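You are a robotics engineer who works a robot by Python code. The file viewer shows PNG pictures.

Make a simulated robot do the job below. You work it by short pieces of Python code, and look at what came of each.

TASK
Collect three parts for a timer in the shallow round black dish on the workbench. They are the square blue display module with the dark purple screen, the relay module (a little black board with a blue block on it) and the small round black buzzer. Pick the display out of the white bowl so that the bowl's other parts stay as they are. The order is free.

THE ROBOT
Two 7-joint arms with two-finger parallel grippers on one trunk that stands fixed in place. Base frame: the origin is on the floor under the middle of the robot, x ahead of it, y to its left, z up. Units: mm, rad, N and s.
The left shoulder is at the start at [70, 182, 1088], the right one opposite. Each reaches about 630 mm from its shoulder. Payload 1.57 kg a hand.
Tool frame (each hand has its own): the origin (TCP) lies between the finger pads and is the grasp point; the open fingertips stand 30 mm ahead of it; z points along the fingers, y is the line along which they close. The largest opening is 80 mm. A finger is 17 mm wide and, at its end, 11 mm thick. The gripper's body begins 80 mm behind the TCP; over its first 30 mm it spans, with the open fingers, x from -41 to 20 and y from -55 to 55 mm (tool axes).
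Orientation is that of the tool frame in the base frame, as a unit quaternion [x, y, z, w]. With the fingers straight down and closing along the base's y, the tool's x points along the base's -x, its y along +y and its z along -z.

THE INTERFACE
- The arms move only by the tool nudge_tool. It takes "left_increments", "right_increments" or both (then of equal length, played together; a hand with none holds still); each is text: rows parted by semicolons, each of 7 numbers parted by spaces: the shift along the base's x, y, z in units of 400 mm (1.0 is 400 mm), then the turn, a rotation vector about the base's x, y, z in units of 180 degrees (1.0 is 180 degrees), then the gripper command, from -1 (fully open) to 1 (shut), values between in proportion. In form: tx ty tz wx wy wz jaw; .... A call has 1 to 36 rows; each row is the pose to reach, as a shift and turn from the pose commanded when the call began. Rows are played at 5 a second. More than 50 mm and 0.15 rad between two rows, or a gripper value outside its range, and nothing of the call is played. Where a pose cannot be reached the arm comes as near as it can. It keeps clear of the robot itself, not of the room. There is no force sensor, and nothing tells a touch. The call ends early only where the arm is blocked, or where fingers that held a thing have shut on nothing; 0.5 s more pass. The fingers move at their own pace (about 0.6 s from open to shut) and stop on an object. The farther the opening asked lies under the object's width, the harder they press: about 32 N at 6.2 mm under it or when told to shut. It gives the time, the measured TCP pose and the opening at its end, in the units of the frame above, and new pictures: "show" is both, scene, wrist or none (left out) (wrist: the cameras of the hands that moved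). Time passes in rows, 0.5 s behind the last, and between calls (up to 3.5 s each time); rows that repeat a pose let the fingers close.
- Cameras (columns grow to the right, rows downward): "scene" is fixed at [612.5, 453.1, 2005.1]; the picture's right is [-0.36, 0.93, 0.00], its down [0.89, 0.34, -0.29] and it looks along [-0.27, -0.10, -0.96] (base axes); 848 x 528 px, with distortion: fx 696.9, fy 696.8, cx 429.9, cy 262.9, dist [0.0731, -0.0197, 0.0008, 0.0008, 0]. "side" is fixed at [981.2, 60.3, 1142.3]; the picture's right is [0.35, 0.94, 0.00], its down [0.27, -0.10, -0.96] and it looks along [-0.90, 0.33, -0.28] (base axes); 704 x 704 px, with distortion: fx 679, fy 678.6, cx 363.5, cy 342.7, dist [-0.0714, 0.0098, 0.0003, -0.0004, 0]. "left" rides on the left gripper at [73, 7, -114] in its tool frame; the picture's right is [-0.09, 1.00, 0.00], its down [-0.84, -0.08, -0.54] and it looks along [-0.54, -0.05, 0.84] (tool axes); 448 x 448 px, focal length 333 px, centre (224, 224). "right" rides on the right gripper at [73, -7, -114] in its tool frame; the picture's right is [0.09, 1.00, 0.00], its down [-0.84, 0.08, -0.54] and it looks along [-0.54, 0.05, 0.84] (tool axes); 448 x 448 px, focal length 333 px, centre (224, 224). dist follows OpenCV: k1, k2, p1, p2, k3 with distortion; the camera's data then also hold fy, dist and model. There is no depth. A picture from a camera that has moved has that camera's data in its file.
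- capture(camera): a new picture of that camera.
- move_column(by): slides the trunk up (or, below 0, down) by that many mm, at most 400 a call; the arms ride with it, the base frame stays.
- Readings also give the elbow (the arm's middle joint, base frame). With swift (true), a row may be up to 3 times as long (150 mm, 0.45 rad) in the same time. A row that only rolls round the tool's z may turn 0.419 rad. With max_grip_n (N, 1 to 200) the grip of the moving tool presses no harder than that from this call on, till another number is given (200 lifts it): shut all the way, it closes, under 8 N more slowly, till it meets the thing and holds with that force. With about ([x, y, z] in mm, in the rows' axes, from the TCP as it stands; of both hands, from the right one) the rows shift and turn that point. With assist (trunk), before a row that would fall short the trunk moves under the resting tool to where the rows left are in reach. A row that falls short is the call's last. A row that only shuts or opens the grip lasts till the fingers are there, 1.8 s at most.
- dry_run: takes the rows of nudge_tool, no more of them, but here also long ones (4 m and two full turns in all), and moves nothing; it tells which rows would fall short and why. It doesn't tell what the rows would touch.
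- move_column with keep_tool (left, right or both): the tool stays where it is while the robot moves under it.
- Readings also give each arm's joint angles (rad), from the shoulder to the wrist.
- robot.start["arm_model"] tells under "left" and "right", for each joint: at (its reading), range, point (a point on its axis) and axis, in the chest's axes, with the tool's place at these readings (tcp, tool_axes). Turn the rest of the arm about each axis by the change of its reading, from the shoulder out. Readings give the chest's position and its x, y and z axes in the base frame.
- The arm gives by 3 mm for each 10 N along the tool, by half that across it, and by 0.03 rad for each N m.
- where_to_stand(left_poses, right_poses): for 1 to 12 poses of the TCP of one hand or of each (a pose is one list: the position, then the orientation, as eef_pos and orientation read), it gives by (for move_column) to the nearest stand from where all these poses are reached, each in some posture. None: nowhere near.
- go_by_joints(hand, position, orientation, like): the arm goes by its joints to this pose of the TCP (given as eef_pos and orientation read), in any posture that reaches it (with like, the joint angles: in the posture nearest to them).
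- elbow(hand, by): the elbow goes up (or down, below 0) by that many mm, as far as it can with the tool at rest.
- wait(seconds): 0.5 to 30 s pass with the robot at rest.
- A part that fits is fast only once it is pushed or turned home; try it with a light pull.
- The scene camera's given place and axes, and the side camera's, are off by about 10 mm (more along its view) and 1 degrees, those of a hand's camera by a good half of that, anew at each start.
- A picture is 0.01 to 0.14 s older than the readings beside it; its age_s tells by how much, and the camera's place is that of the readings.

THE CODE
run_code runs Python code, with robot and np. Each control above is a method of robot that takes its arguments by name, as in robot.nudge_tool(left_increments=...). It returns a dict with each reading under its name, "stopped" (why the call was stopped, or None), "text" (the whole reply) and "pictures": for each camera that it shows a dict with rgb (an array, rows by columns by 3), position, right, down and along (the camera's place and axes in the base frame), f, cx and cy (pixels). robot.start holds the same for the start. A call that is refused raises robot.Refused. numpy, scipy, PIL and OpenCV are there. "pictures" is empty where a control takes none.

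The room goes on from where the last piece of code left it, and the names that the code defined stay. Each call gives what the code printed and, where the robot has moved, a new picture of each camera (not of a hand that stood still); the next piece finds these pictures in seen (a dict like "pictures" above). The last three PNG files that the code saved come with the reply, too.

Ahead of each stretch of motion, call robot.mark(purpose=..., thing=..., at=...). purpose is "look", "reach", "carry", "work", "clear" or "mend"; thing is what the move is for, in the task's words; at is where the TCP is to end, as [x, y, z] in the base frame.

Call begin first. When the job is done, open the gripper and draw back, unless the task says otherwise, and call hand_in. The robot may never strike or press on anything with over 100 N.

Request:
begin()

```text
The code runs in /workdir/runs/start0.
time: 0.0
left_eef_pos: [288.3, 342.6, 1078.7]
left_orientation: [-0.001, 1.0, -0.001, -0.001]
left_grip_width: 79.9
left_joint angles: [-0.045, 2.185, 0.372, 1.52, 2.197, -1.859, 0.178]
left_elbow: [97.3, 357.0, 1219.9]
right_eef_pos: [275.3, 46.5, 1056.1]
right_orientation: [0.0, 1.0, 0.0, -0.001]
right_grip_width: 79.9
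right_joint angles: [2.04, -0.08, -1.25, 1.377, -1.141, 1.904, -1.534]
right_elbow: [259.2, -140.9, 1192.7]
trunk travel left (down, up): [-726.0, 214.0]
chest position: [2.2, 1.8, 1088.1]
chest axes: [[1.0, 0.0, -0.0019], [0.0, 1.0, -0.002], [0.0019, 0.002, 1.0]]
at 0 s; pictures: scene, right, left, side
```

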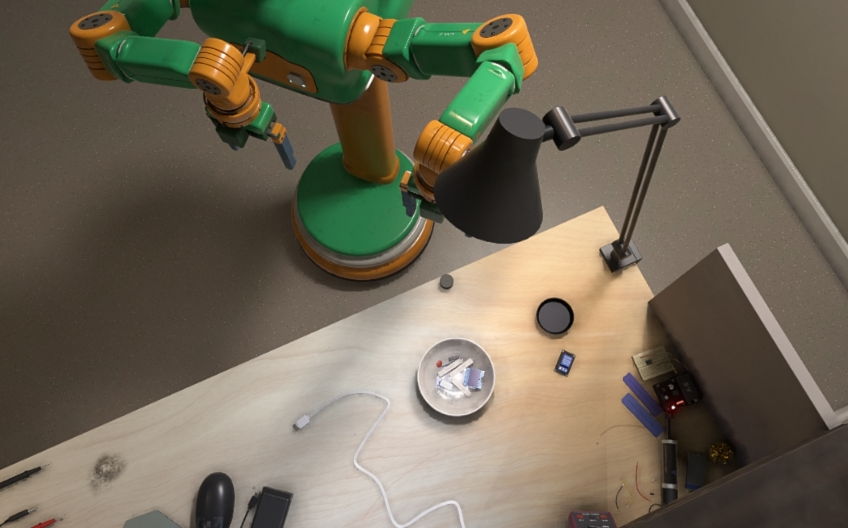

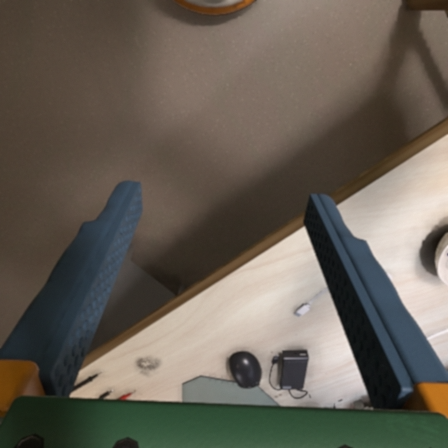

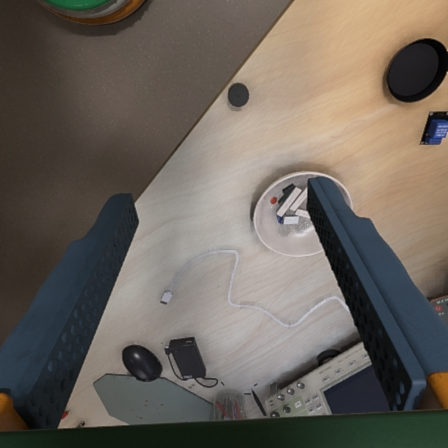

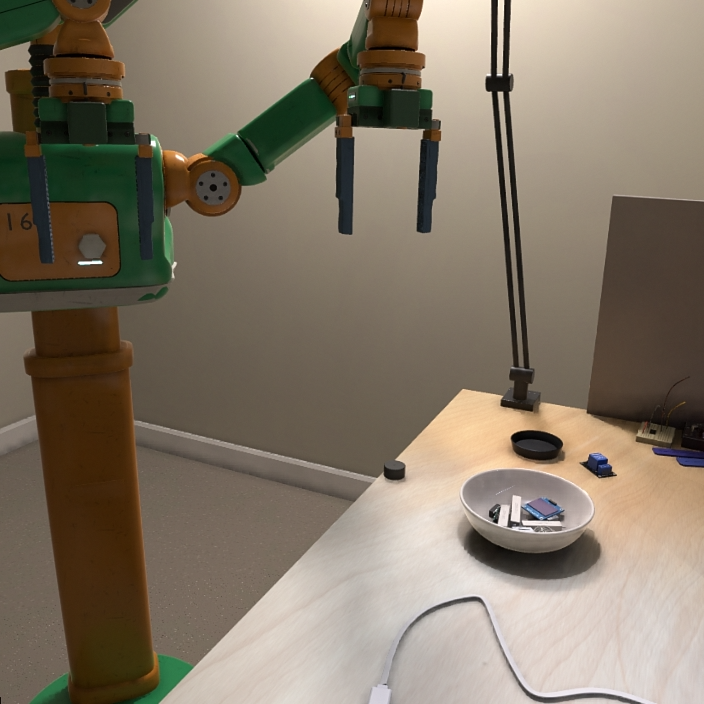

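```python
import cv2, json
from PIL import Image
from scipy.spatial.transform import Rotation as R
S=robot.start
print(S.keys())
for k,p in S['pictures'].items():
    print(k,{a:(b if a!='rgb' else b.shape) for a,b in p.items()})
print(S['arm_model'])
def crop(p,box,scale,name):
    im=Image.fromarray(p['rgb']).crop(box); im=im.resize((im.width*scale,im.height*scale),Image.BICUBIC); im.save(name)
P=S['pictures']
crop(P['scene'],(400,260,600,430),6,'a.png')
crop(P['side'],(370,410,630,570),5,'b.png')
crop(P['left'],(210,20,448,270),4,'c.png')
```

```text
dict_keys(['stopped', 'text', 'time', 'left_eef_pos', 'left_orientation', 'left_grip_width', 'left_joint angles', 'left_elbow', 'right_eef_pos', 'right_orientation', 'right_grip_width', 'right_joint angles', 'right_elbow', 'trunk travel left (down, up)', 'chest position', 'chest axes', 'pictures', 'arm_model'])
scene {'position': array([ 612.5,  453.1, 2005.1]), 'right': array([-0.3568,  0.9342,  0.    ]), 'down': array([ 0.8935,  0.3412, -0.2921]), 'along': array([-0.2728, -0.1042, -0.9564]), 'f': 696.9, 'cx': 429.9, 'cy': 262.9, 'fy': 696.8, 'dist': array([ 0.0731, -0.0197,  0.0008,  0.0008,  0.    ]), 'model': 'radial', 'age_s': 0.076, 'rgb': (528, 848, 3)}
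right {'position': array([ 202.5,   40.8, 1171.7]), 'right': array([-0.0904,  0.9959,  0.0011]), 'down': array([0.8391, 0.0756, 0.5388]), 'along': array([ 0.5365,  0.0496, -0.8424]), 'f': 332.9, 'cx': 224.0, 'cy': 224.0, 'age_s': 0.097, 'rgb': (448, 448, 3)}
left {'position': array([ 214.6,  348.1, 1193. ]), 'right': array([ 0.0889,  0.996 , -0.0027]), 'down': array([ 0.838 , -0.0734,  0.5409]), 'along': array([ 0.5385, -0.0503, -0.8412]), 'f': 332.9, 'cx': 224.0, 'cy': 224.0, 'age_s': 0.088, 'rgb': (448, 448, 3)}
side {'position': array([ 981.2,   60.3, 1142.3]), 'right': array([0.3489, 0.9372, 0.    ]), 'down': array([ 0.2656, -0.0989, -0.959 ]), 'along': array([-0.8987,  0.3346, -0.2834]), 'f': 679.0, 'cx': 363.5, 'cy': 342.7, 'fy': 678.6, 'dist': array([-0.0714,  0.0098,  0.0003, -0.0004,  0.    ]), 'model': 'radial', 'age_s': 0.099, 'rgb': (704, 704, 3)}
{'left': {'at': [-0.04485, 2.18585, 0.37245, 1.52053, 2.19789, -1.85808, 0.17872], 'range': [[-1.15192, 2.96706], [-0.40143, 2.56563], [-2.56563, 2.56563], [0.03491, 2.51327], [-2.86234, 2.86234], [-2.00713, 2.00713], [-3.00197, 3.00197]], 'point': [[67.9, 127.6, 0.2], [67.9, 179.9, 0.3], [69.5, 233.3, 38.2], [94.4, 353.3, 132.3], [154.8, 360.8, 163.3], [284.1, 337.6, 202.5], [284.2, 337.7, 147.5]], 'axis': [[0.0, -1.0, -0.002], [0.9991, 0.0001, -0.0429], [-0.0247, -0.8156, -0.5781], [0.331, 0.539, -0.7746], [-0.9434, 0.1692, -0.2854], [-0.1758, -0.9844, -0.0026], [-0.0026, -0.0022, 1.0]], 'slides': [False, False, False, False, False, False, False], 'tcp': [284.6, 338.1, -7.5], 'tool_axes': [[-1.0, -0.0019, -0.0026], [-0.0019, 1.0, 0.0021], [0.0026, 0.0022, -1.0]]}, 'right': {'at': [2.04012, -0.08098, -1.25053, 1.37654, -1.14057, 1.90433, -1.53327], 'range': [[-1.15192, 2.96706], [-0.40143, 2.56563], [-2.56563, 2.56563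], [0.03491, 2.51327], [-2.86234, 2.86234], [-2.00713, 2.00713], [-3.00197, 3.00197]], 'point': [[67.9, -132.0, -0.3], [67.9, -184.2, -0.4], [126.1, -179.0, 29.2], [257.1, -145.6, 104.0], [275.2, -87.0, 134.2], [270.3, 42.3, 179.4], [270.4, 42.4, 124.4]], 'axis': [[0.0, -1.0, -0.002], [0.454, 0.0018, -0.891], [0.8881, 0.08, 0.4527], [-0.4082, -0.3156, 0.8566], [-0.036, 0.9432, 0.3303], [-0.9993, -0.0371, -0.003], [0.0029, 0.0032, -1.0]], 'slides': [False, False, False, False, False, False, False], 'tcp': [270.9, 42.9, -30.6], 'tool_axes': [[-1.0, 0.0004, -0.0029], [0.0004, 1.0, 0.0032], [0.0029, 0.0032, -1.0]]}}
at 0 s; pictures: a.png, b.png, c.png
```

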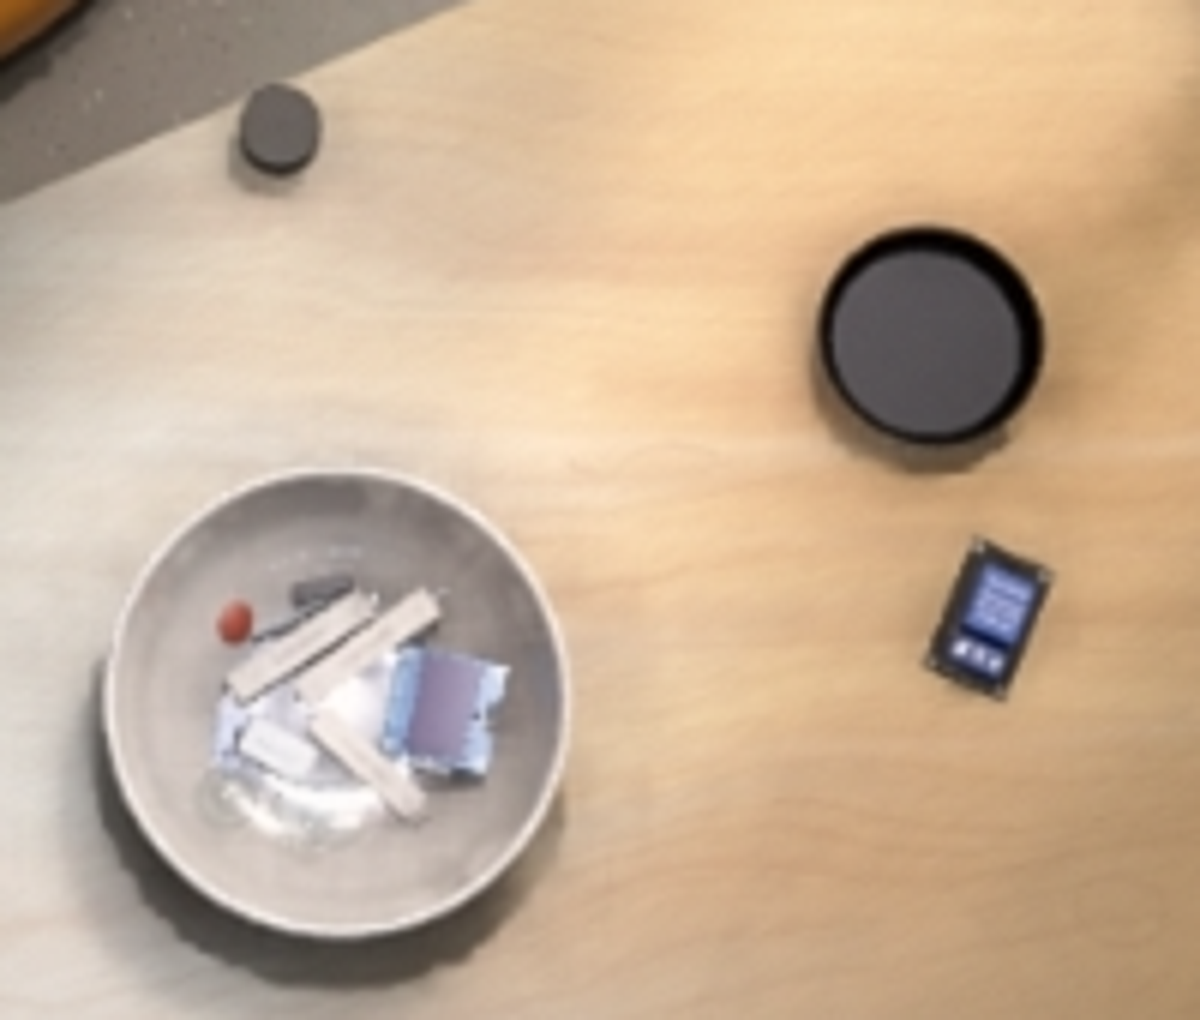

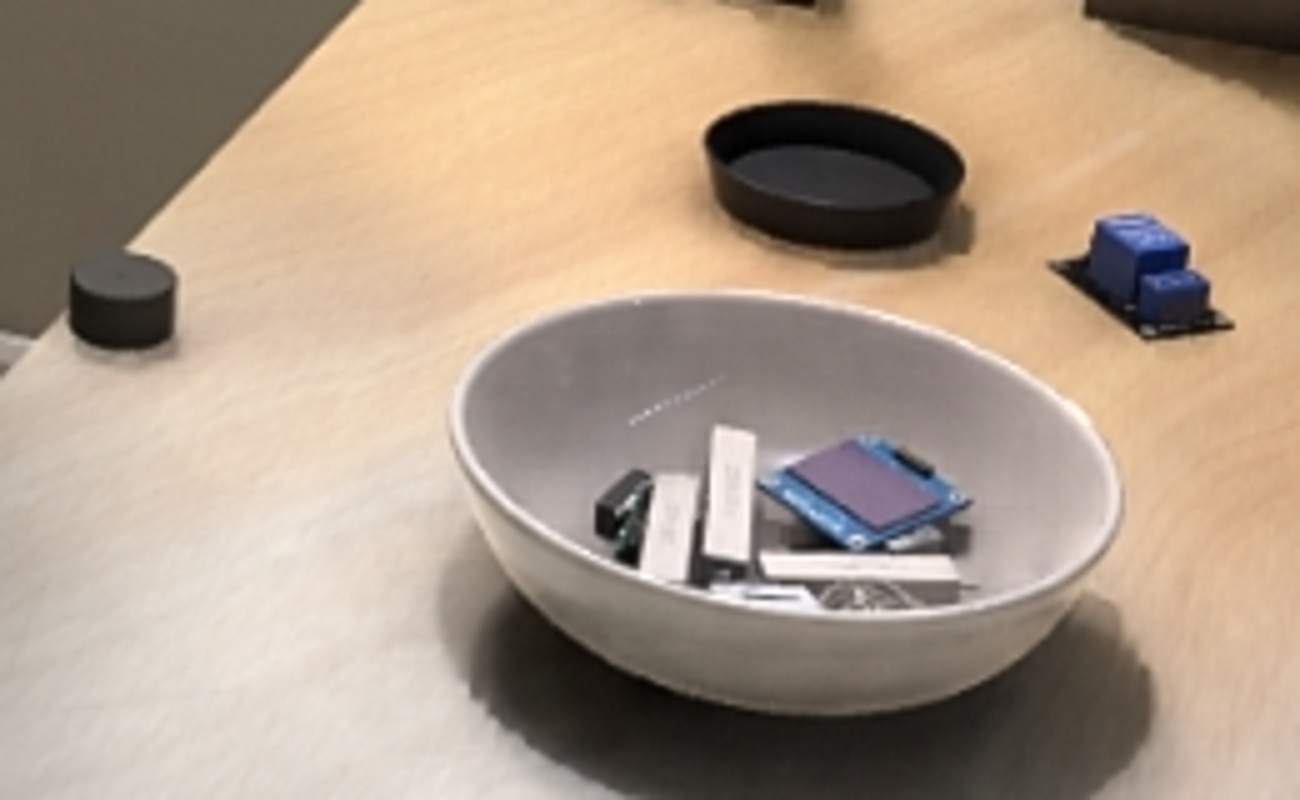

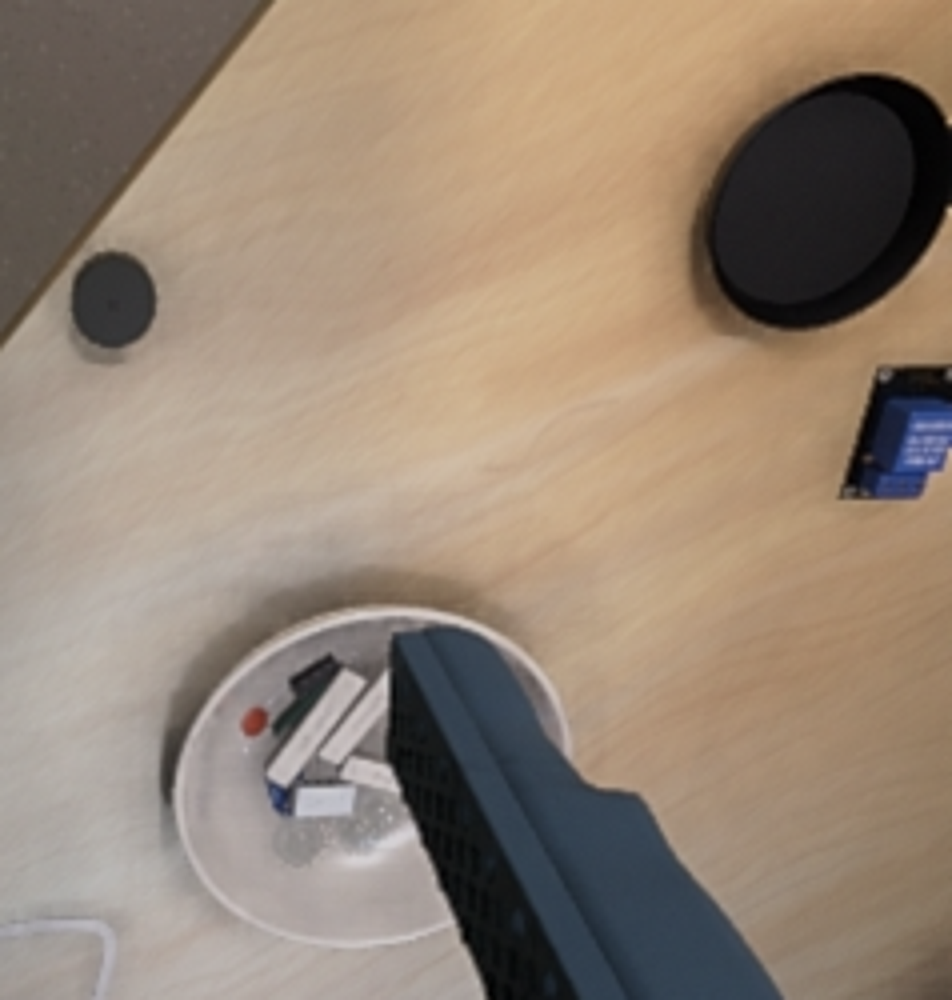

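```python
def K(p): return np.array([[p['f'],0,p['cx']],[0,p.get('fy',p['f']),p['cy']],[0,0,1.]])
def Rm(p): 
    M=np.array([p['right'],p['down'],p['along']]).T
    u,s,vt=np.linalg.svd(M); return u@vt
def ray(p,uv):
    n=cv2.undistortPoints(np.array([[uv]],float),K(p),np.array(p.get('dist',np.zeros(5)),float))[0,0]
    d=Rm(p)@np.array([n[0],n[1],1]); return np.array(p['position'],float),d/np.linalg.norm(d)
def proj(p,X):
    X=np.atleast_2d(np.array(X,float)); c=(X-p['position'])@Rm(p)
    return cv2.projectPoints(c,np.zeros(3),np.zeros(3),K(p),np.array(p.get('dist',np.zeros(5)),float))[0][:,0]
def tri(*obs):
    A=np.zeros((3,3));b=np.zeros(3)
    rs=[ray(p,uv) for p,uv in obs]
    for o,d in rs:
        M=np.eye(3)-np.outer(d,d);A+=M;b+=M@o
    X=np.linalg.solve(A,b)
    return X.round(1),[round(float(np.linalg.norm(np.cross(X-o,d))),1) for o,d in rs]
def onz(p,uv,z):
    o,d=ray(p,uv); return o+d*(z-o[2])/d[2]
np.set_printoptions(precision=2,suppress=True,linewidth=150)
a=lambda x,y:(400+x/6-.5,260+y/6-.5)
b=lambda x,y:(370+x/5-.5,410+y/5-.5)
c=lambda x,y:(210+x/4-.5,20+y/4-.5)
sc,sd,lf=P['scene'],P['side'],P['left']
print('buzzer',tri((sc,a(281,133)),(sd,b(123,273)),(lf,c(114,303))))
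print('buzzer',tri((sd,b(123,273)),(lf,c(114,303))))
print('dish',tri((sc,a(931,335)),(sd,b(834,155))))
print('relay top',tri((sc,a(1003,603)),(sd,b(1141,233)),(lf,c(928,442))))
print('display',tri((sc,a(445,707)),(sd,b(860,484))))
print('bowl',tri((sc,a(338,703)),(sd,b(786,445))))
print('bench corner',tri((sc,(604,206)),(sd,(463,389))))
print('usb',tri((sc,(302,423)),(lf,(166,297)),(P['right'],(302,309))))
print('lampbase',tri((sc,(621,254)),(sd,(520,396))))
crop(sc,(380,60,740,300),3,'a.png')
crop(sd,(300,0,704,300),3,'b.png')
```

```text
buzzer (array([293.7, 357.1, 772.2]), [10.1, 4.5, 8.2])
buzzer (array([301.5, 354.5, 771.6]), [1.7, 1.7])
dish (array([271.7, 569.6, 755.8]), [5.2, 5.2])
relay top (array([355.9, 608.2, 771.1]), [13.7, 7.8, 10.6])
display (array([431. , 469.1, 761.4]), [4.4, 4.4])
bowl (array([444.3, 439.4, 784. ]), [4.3, 4.3])
bench corner (array([ 26.9, 591.7, 742.2]), [3.7, 3.7])
usb (array([610.4, 213.2, 781.5]), [5.1, 5.0, 4.8])
lampbase (array([113.4, 648. , 752.8]), [3.7, 3.7])
at 0 s; pictures: a.png, b.png
```

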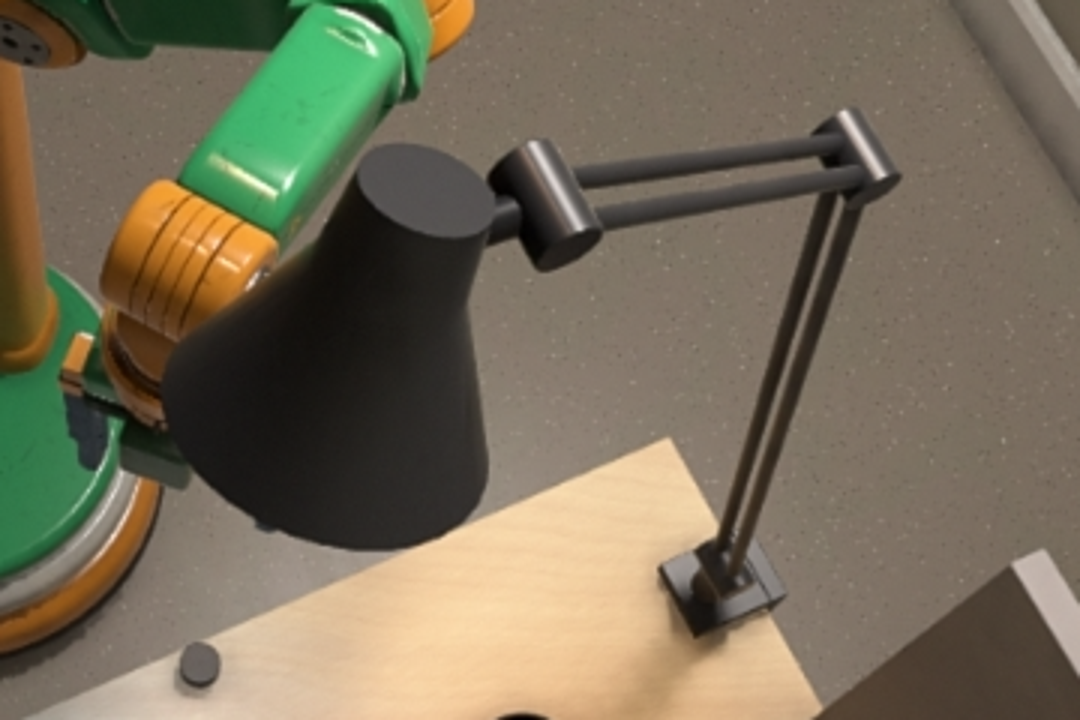

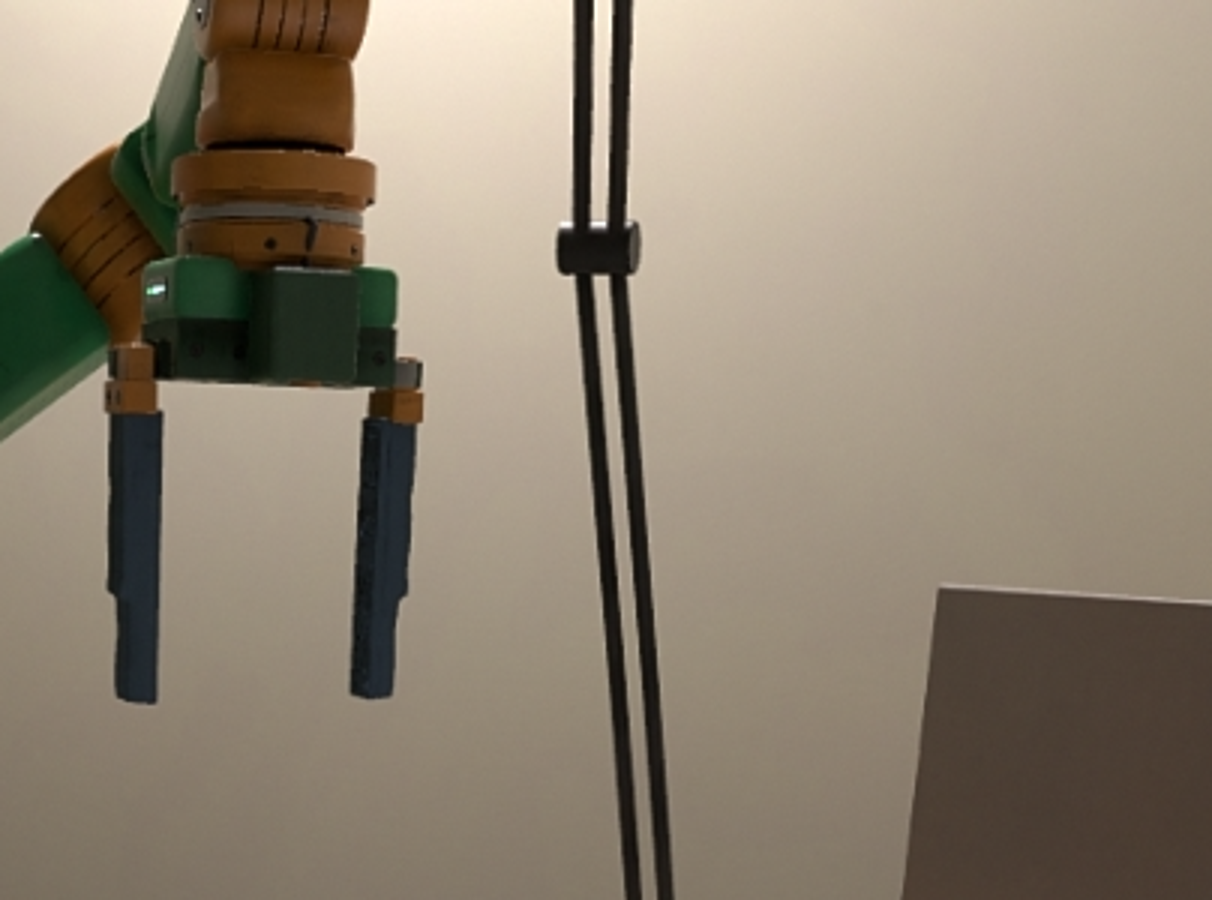

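```python
print('lamp elbow',tri((sc,(665,111)),(sd,(499,82))))
print('partition top',tri((sc,(723,246)),(sd,(613,196))))
print('partition bottom',tri((sc,(649,301)),(sd,(587,413))))
for z in (1350,1400,1450,1500,1550): print(z,onz(sc,(488,195),z),np.linalg.norm(onz(sc,(435,185),z)-onz(sc,(542,215),z)), onz(sc,(562,128),z))
L=np.array(S['left_eef_pos']);Rr=np.array(S['right_eef_pos'])
for T in (L,Rr):
  for s in (-1,1):
    X=T+[0,s*45.5,-30]; print(X,proj(sd,X),proj(sc,X),proj(lf,X))
def quat(yaw,tilt=None):
    r=R.from_euler('z',yaw,degrees=True)*R.from_quat([0,1,0,0]); return r
for yaw in (0,30,60,90,-30):
    q=list(quat(yaw).as_quat())
    print(yaw,robot.where_to_stand(left_poses=[[300,355,785]+q,[275,570,790]+q,[356,608,785]+q,[431,469,785]+q,[431,469,900]+q])['text'])
```

```text
lamp elbow (array([ 109.6,  576.7, 1228. ]), [8.9, 8.9])
partition top (array([ 183.8,  729.6, 1072.9]), [8.3, 8.3])
partition bottom (array([179.6, 726.1, 737.8]), [6.8, 6.8])
1350 [ 337.53  410.99 1350.  ] 111.94626702154237 [ 239.72  457.59 1350.  ]
1400 [ 358.51  414.21 1400.  ] 103.40205491487602 [ 268.17  457.24 1400.  ]
1450 [ 379.5   417.42 1450.  ] 94.85784280820967 [ 296.62  456.9  1450.  ]
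1500 [ 400.49  420.64 1500.  ] 86.31363070154332 [ 325.07  456.56 1500.  ]
1550 [ 421.47  423.85 1550.  ] 77.76941859487697 [ 353.53  456.22 1550.  ]
[ 288.3  297.1 1048.7] [[345.04 233.29]] [[409.35 219.44]] [[134.77 198.48]]
[ 288.3  388.1 1048.7] [[421.89 229.73]] [[467.84 240.46]] [[321.91 183.77]]
[ 275.3    1.  1026.1] [[ 51.81 270.33]] [[232.93 152.33]] [[-369.83  199.65]]
[ 275.3   92.  1026.1] [[148.28 264.09]] [[287.53 172.02]] [[-222.19  187.1 ]]
0 by: None
30 by: None
60 by: None
90 by: None
-30 by: None
at 0 s; pictures: scene, side
```

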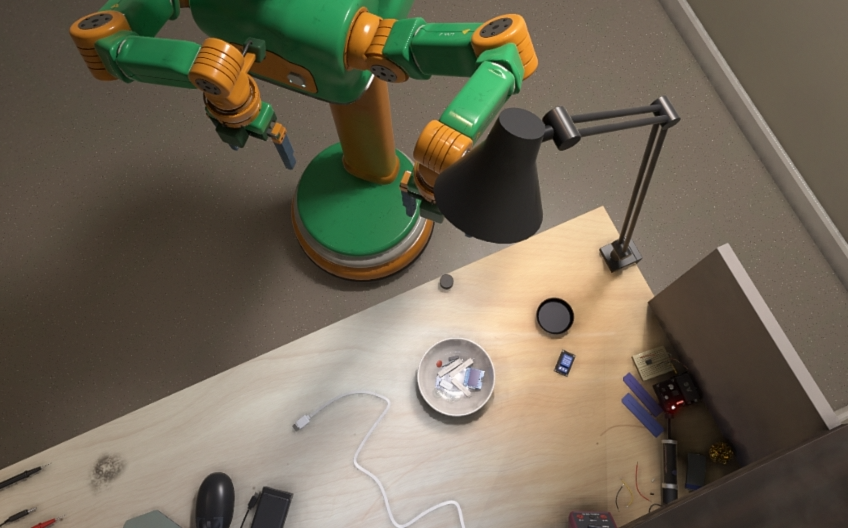

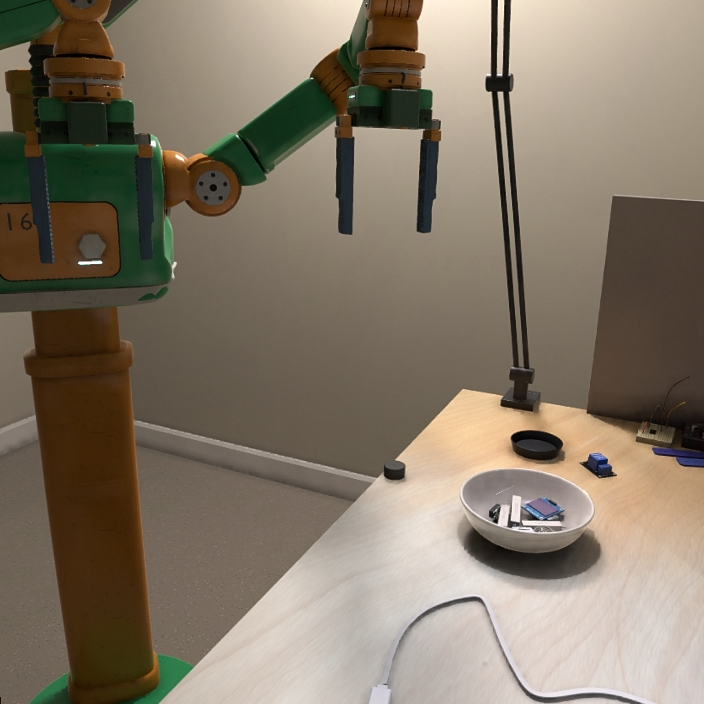

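```python
def avg(cam,n=8):
    ps=[robot.capture(camera=cam)['pictures'][cam] for i in range(n)]
    p=dict(ps[-1]); p['rgb']=np.mean([q['rgb'].astype(float) for q in ps],0).round().astype(np.uint8); return p
sc0,sd0,lf0,rt0=avg('scene'),avg('side'),avg('left'),avg('right',3)
from PIL import ImageDraw
def zoom(p,box,s,name,gamma=1.0,pts=None,grid=10):
    arr=(255*(p['rgb']/255.)**gamma).astype(np.uint8)
    im=Image.fromarray(arr).crop(box); im=im.resize((im.width*s,im.height*s),Image.LANCZOS)
    d=ImageDraw.Draw(im)
    if grid:
        for x in range((box[0]//grid+1)*grid,box[2],grid):
            X=(x-box[0]+.5)*s; d.line([X,0,X,8],fill='red'); d.text((X+2,8),str(x),fill='red')
        for y in range((box[1]//grid+1)*grid,box[3],grid):
            Y=(y-box[1]+.5)*s; d.line([0,Y,8,Y],fill='red'); d.text((10,Y-5),str(y),fill='red')
    if pts is not None:
        for u,v in pts:
            X=(u-box[0]+.5)*s;Y=(v-box[1]+.5)*s; d.ellipse([X-2,Y-2,X+2,Y+2],fill=(0,255,0))
    im.save(name)
    return lambda x,y:(box[0]+x/s-.5,box[1]+y/s-.5)
za=zoom(sd0,(500,420,625,485),11,'a.png',0.7)
zb=zoom(sd0,(480,485,575,540),14,'b.png')
zc=zoom(sc0,(425,345,495,410),15,'c.png',1.5)
```

```text
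at 0 s; pictures: a.png, b.png, c.png
```

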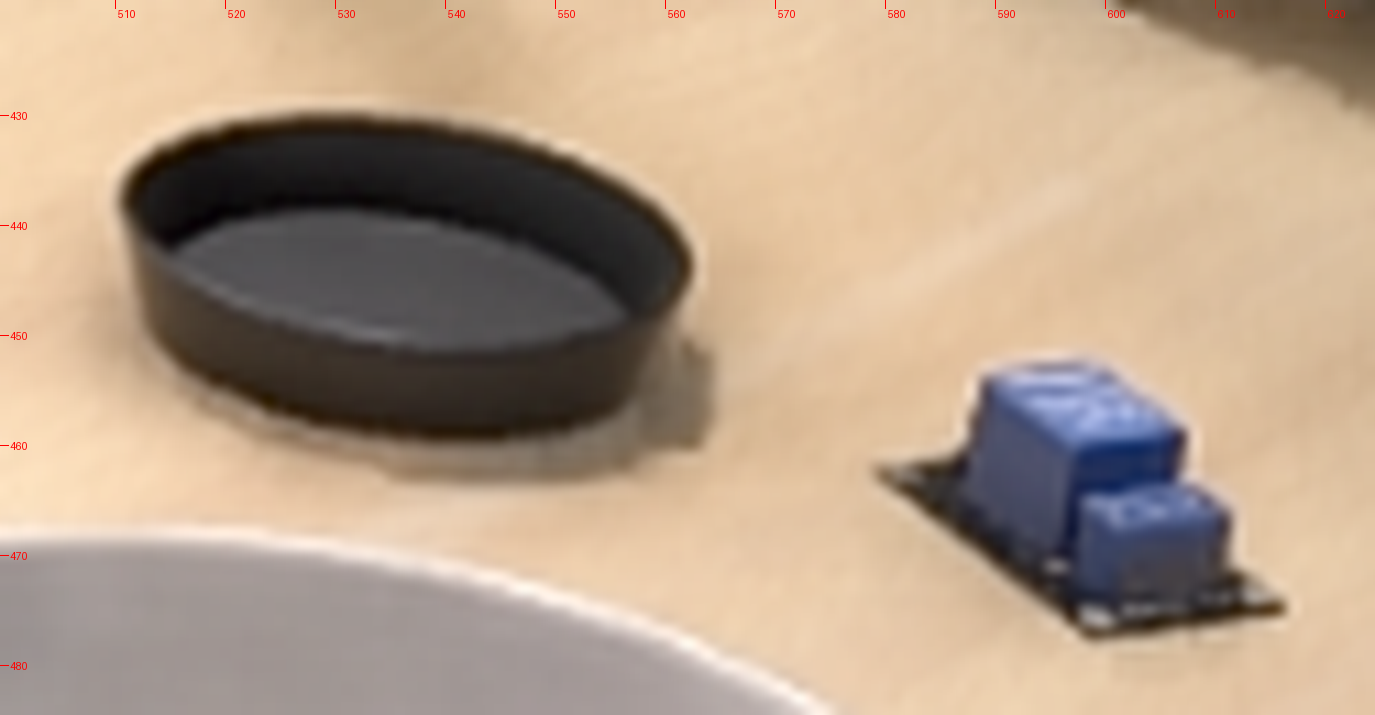

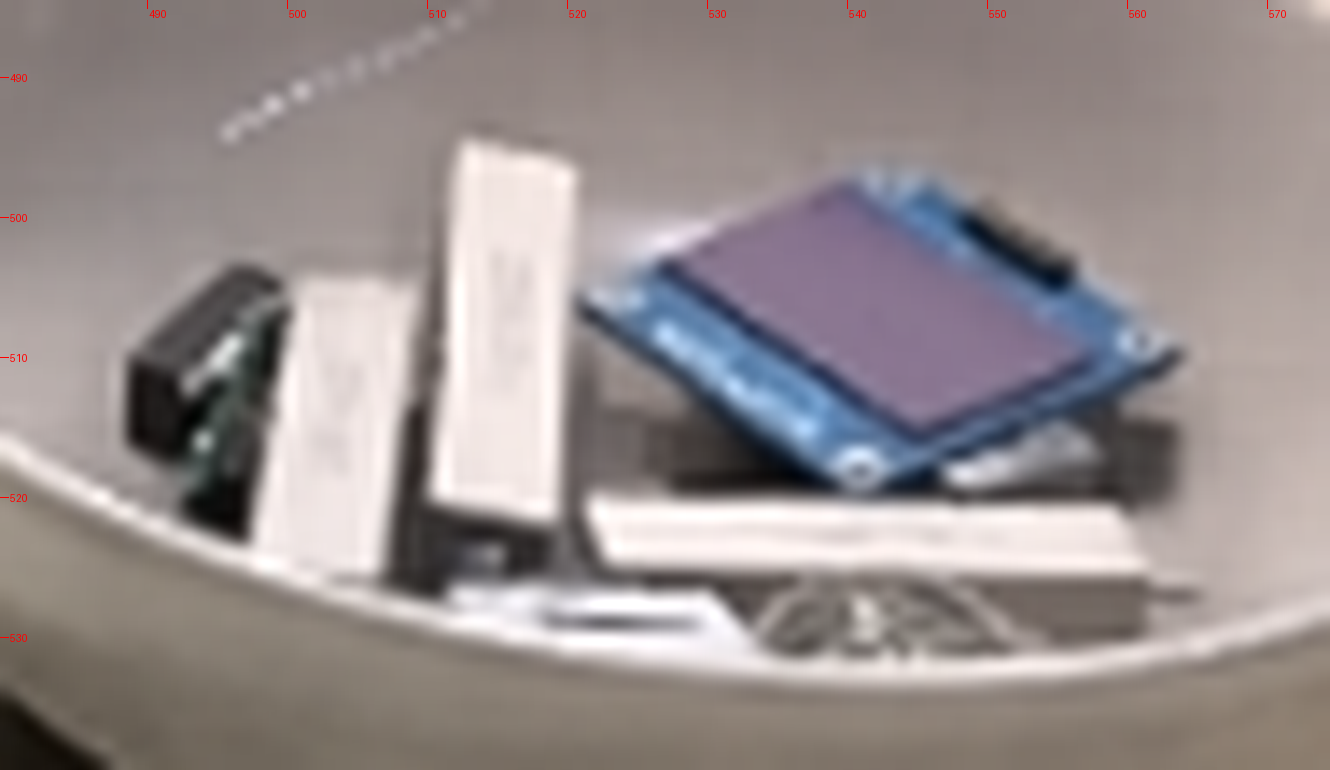

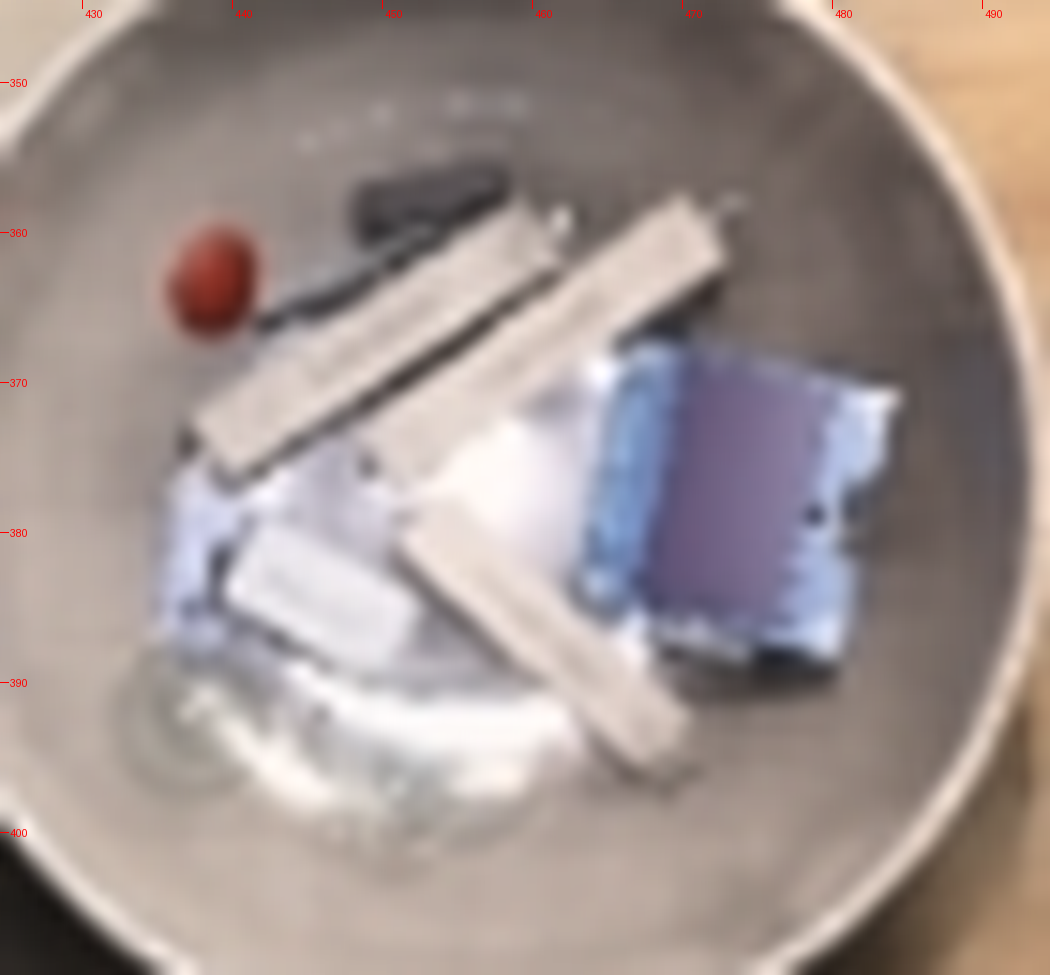

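```python
OBS=[]  # (view name, point name, uv)
V={'sc':sc0,'sd':sd0,'l0':lf0}
def ob(v,z,**k):
    for n,xy in k.items(): OBS.append((v,n,z(*xy)))
ob('sd',za,rA=(873,467),rB=(1092,630),rC=(1288,602), bA=(982,377),bB=(1076,443),bC=(1187,428),bD=(1092,362))
ob('sd',zb,dA=(577,298),dB=(855,487),dC=(1186,345),dD=(890,163),sA=(665,252),sB=(922,427),sC=(1098,352),sD=(835,182),r1a=(462,140),r1b=(577,165),r2a=(297,277),r2b=(417,288),r3a=(1116,507),r3b=(1148,572),r3c=(610,565))
ob('sc',zc,dA=(620,338),dB=(575,608),dC=(838,660),dD=(900,392),sA=(690,348),sB=(645,618),sC=(785,640),sD=(835,378),r1a=(684,195),r1b=(728,260),r2a=(520,200),r2b=(560,262),r3a=(692,715),r3b=(642,772),r3c=(398,545),red=(212,283),r2c=(188,418),r2d=(230,478))
za=zoom(sc0,(525,290,595,385),11,'a.png',0.8)
zb=zoom(lf0,(375,30,448,155),9,'b.png',0.8)
zc=zoom(lf0,(245,165,360,260),10,'c.png',0.9)
```

```text
at 0 s; pictures: a.png, b.png, c.png
```

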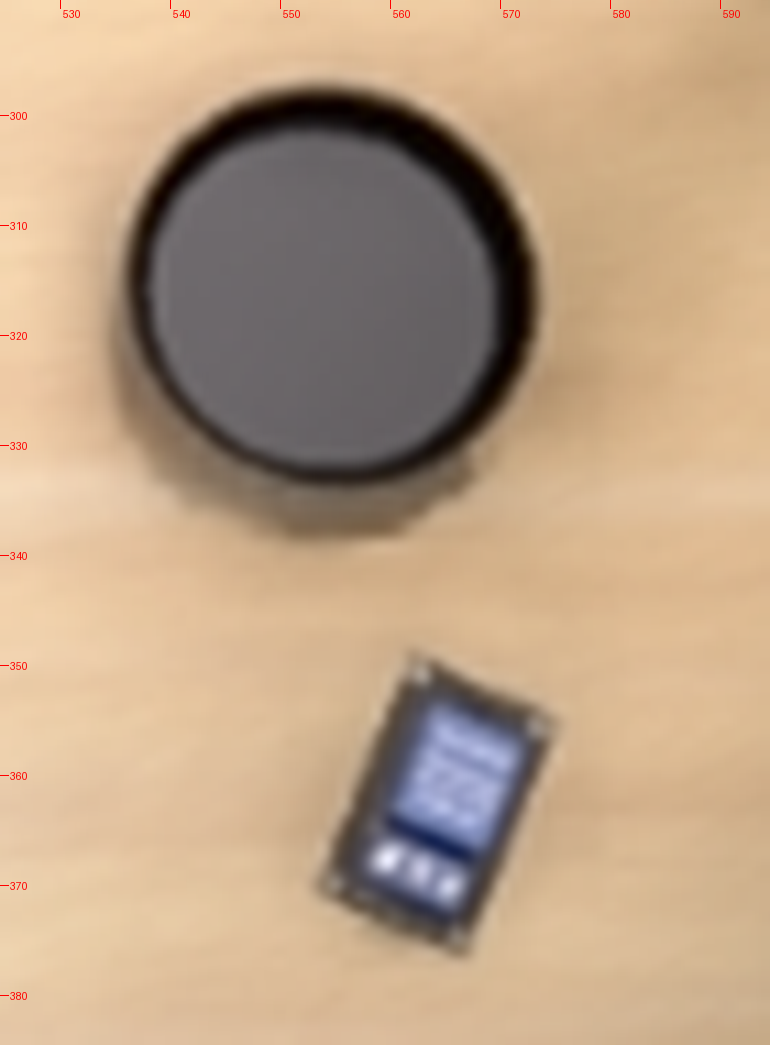

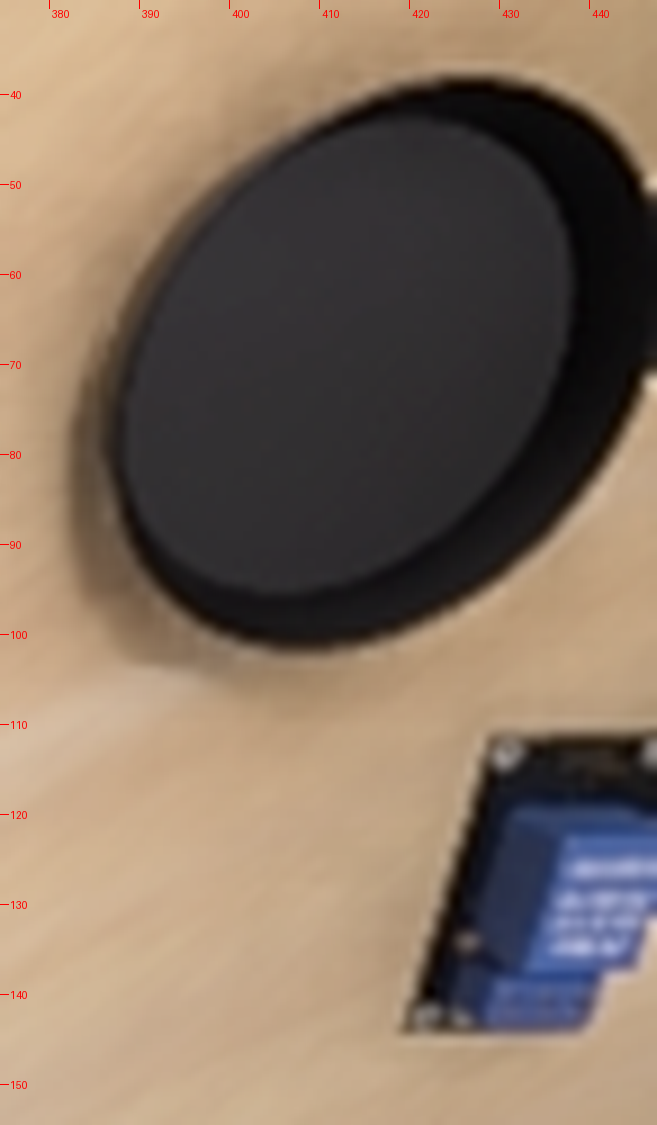

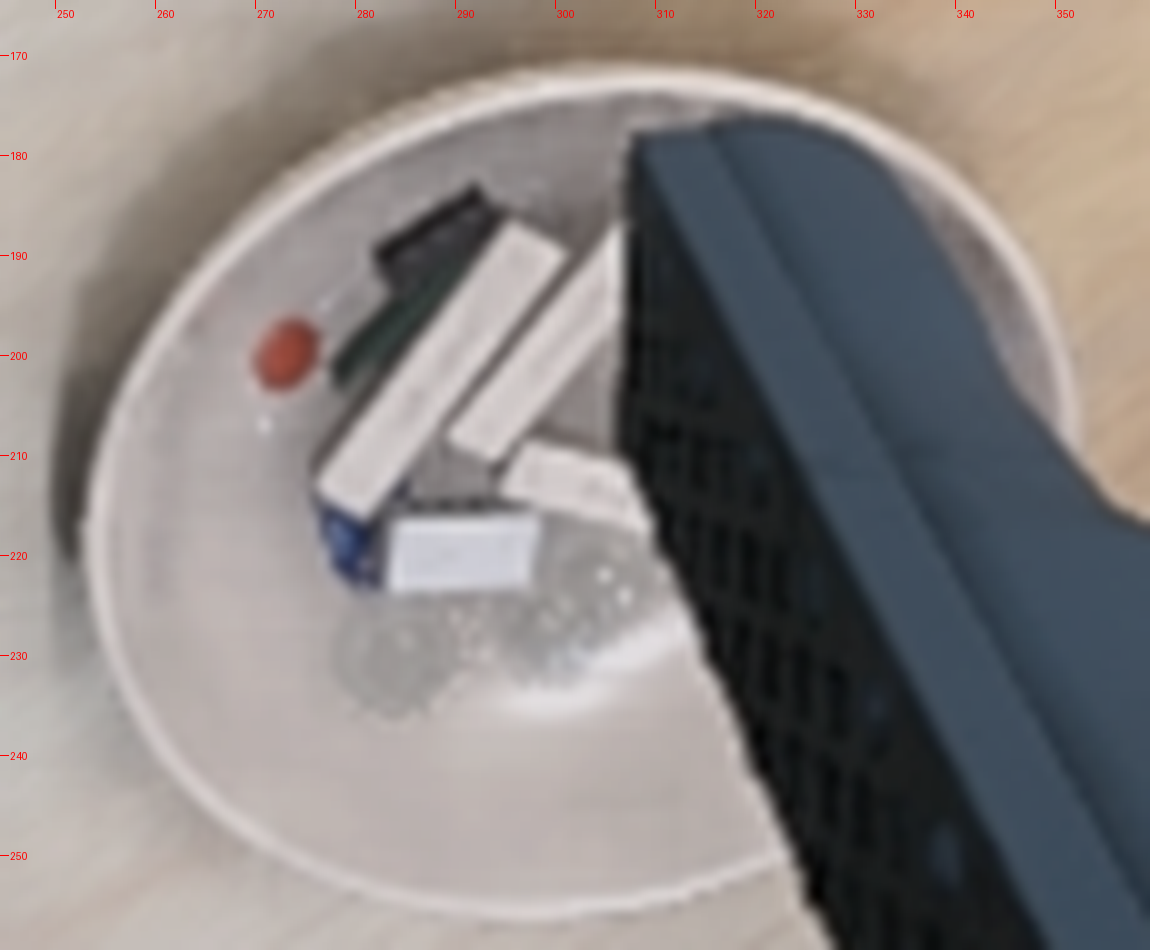

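```python
zd=zoom(sd0,(325,190,445,245),10,'d.png',0.6)
ze=zoom(lf0,(80,160,380,280),5,'e.png',0.6)
zf=zoom(sd0,(375,450,415,490),20,'f.png',0.6)
```

```text
at 0 s; pictures: d.png, e.png, f.png
```

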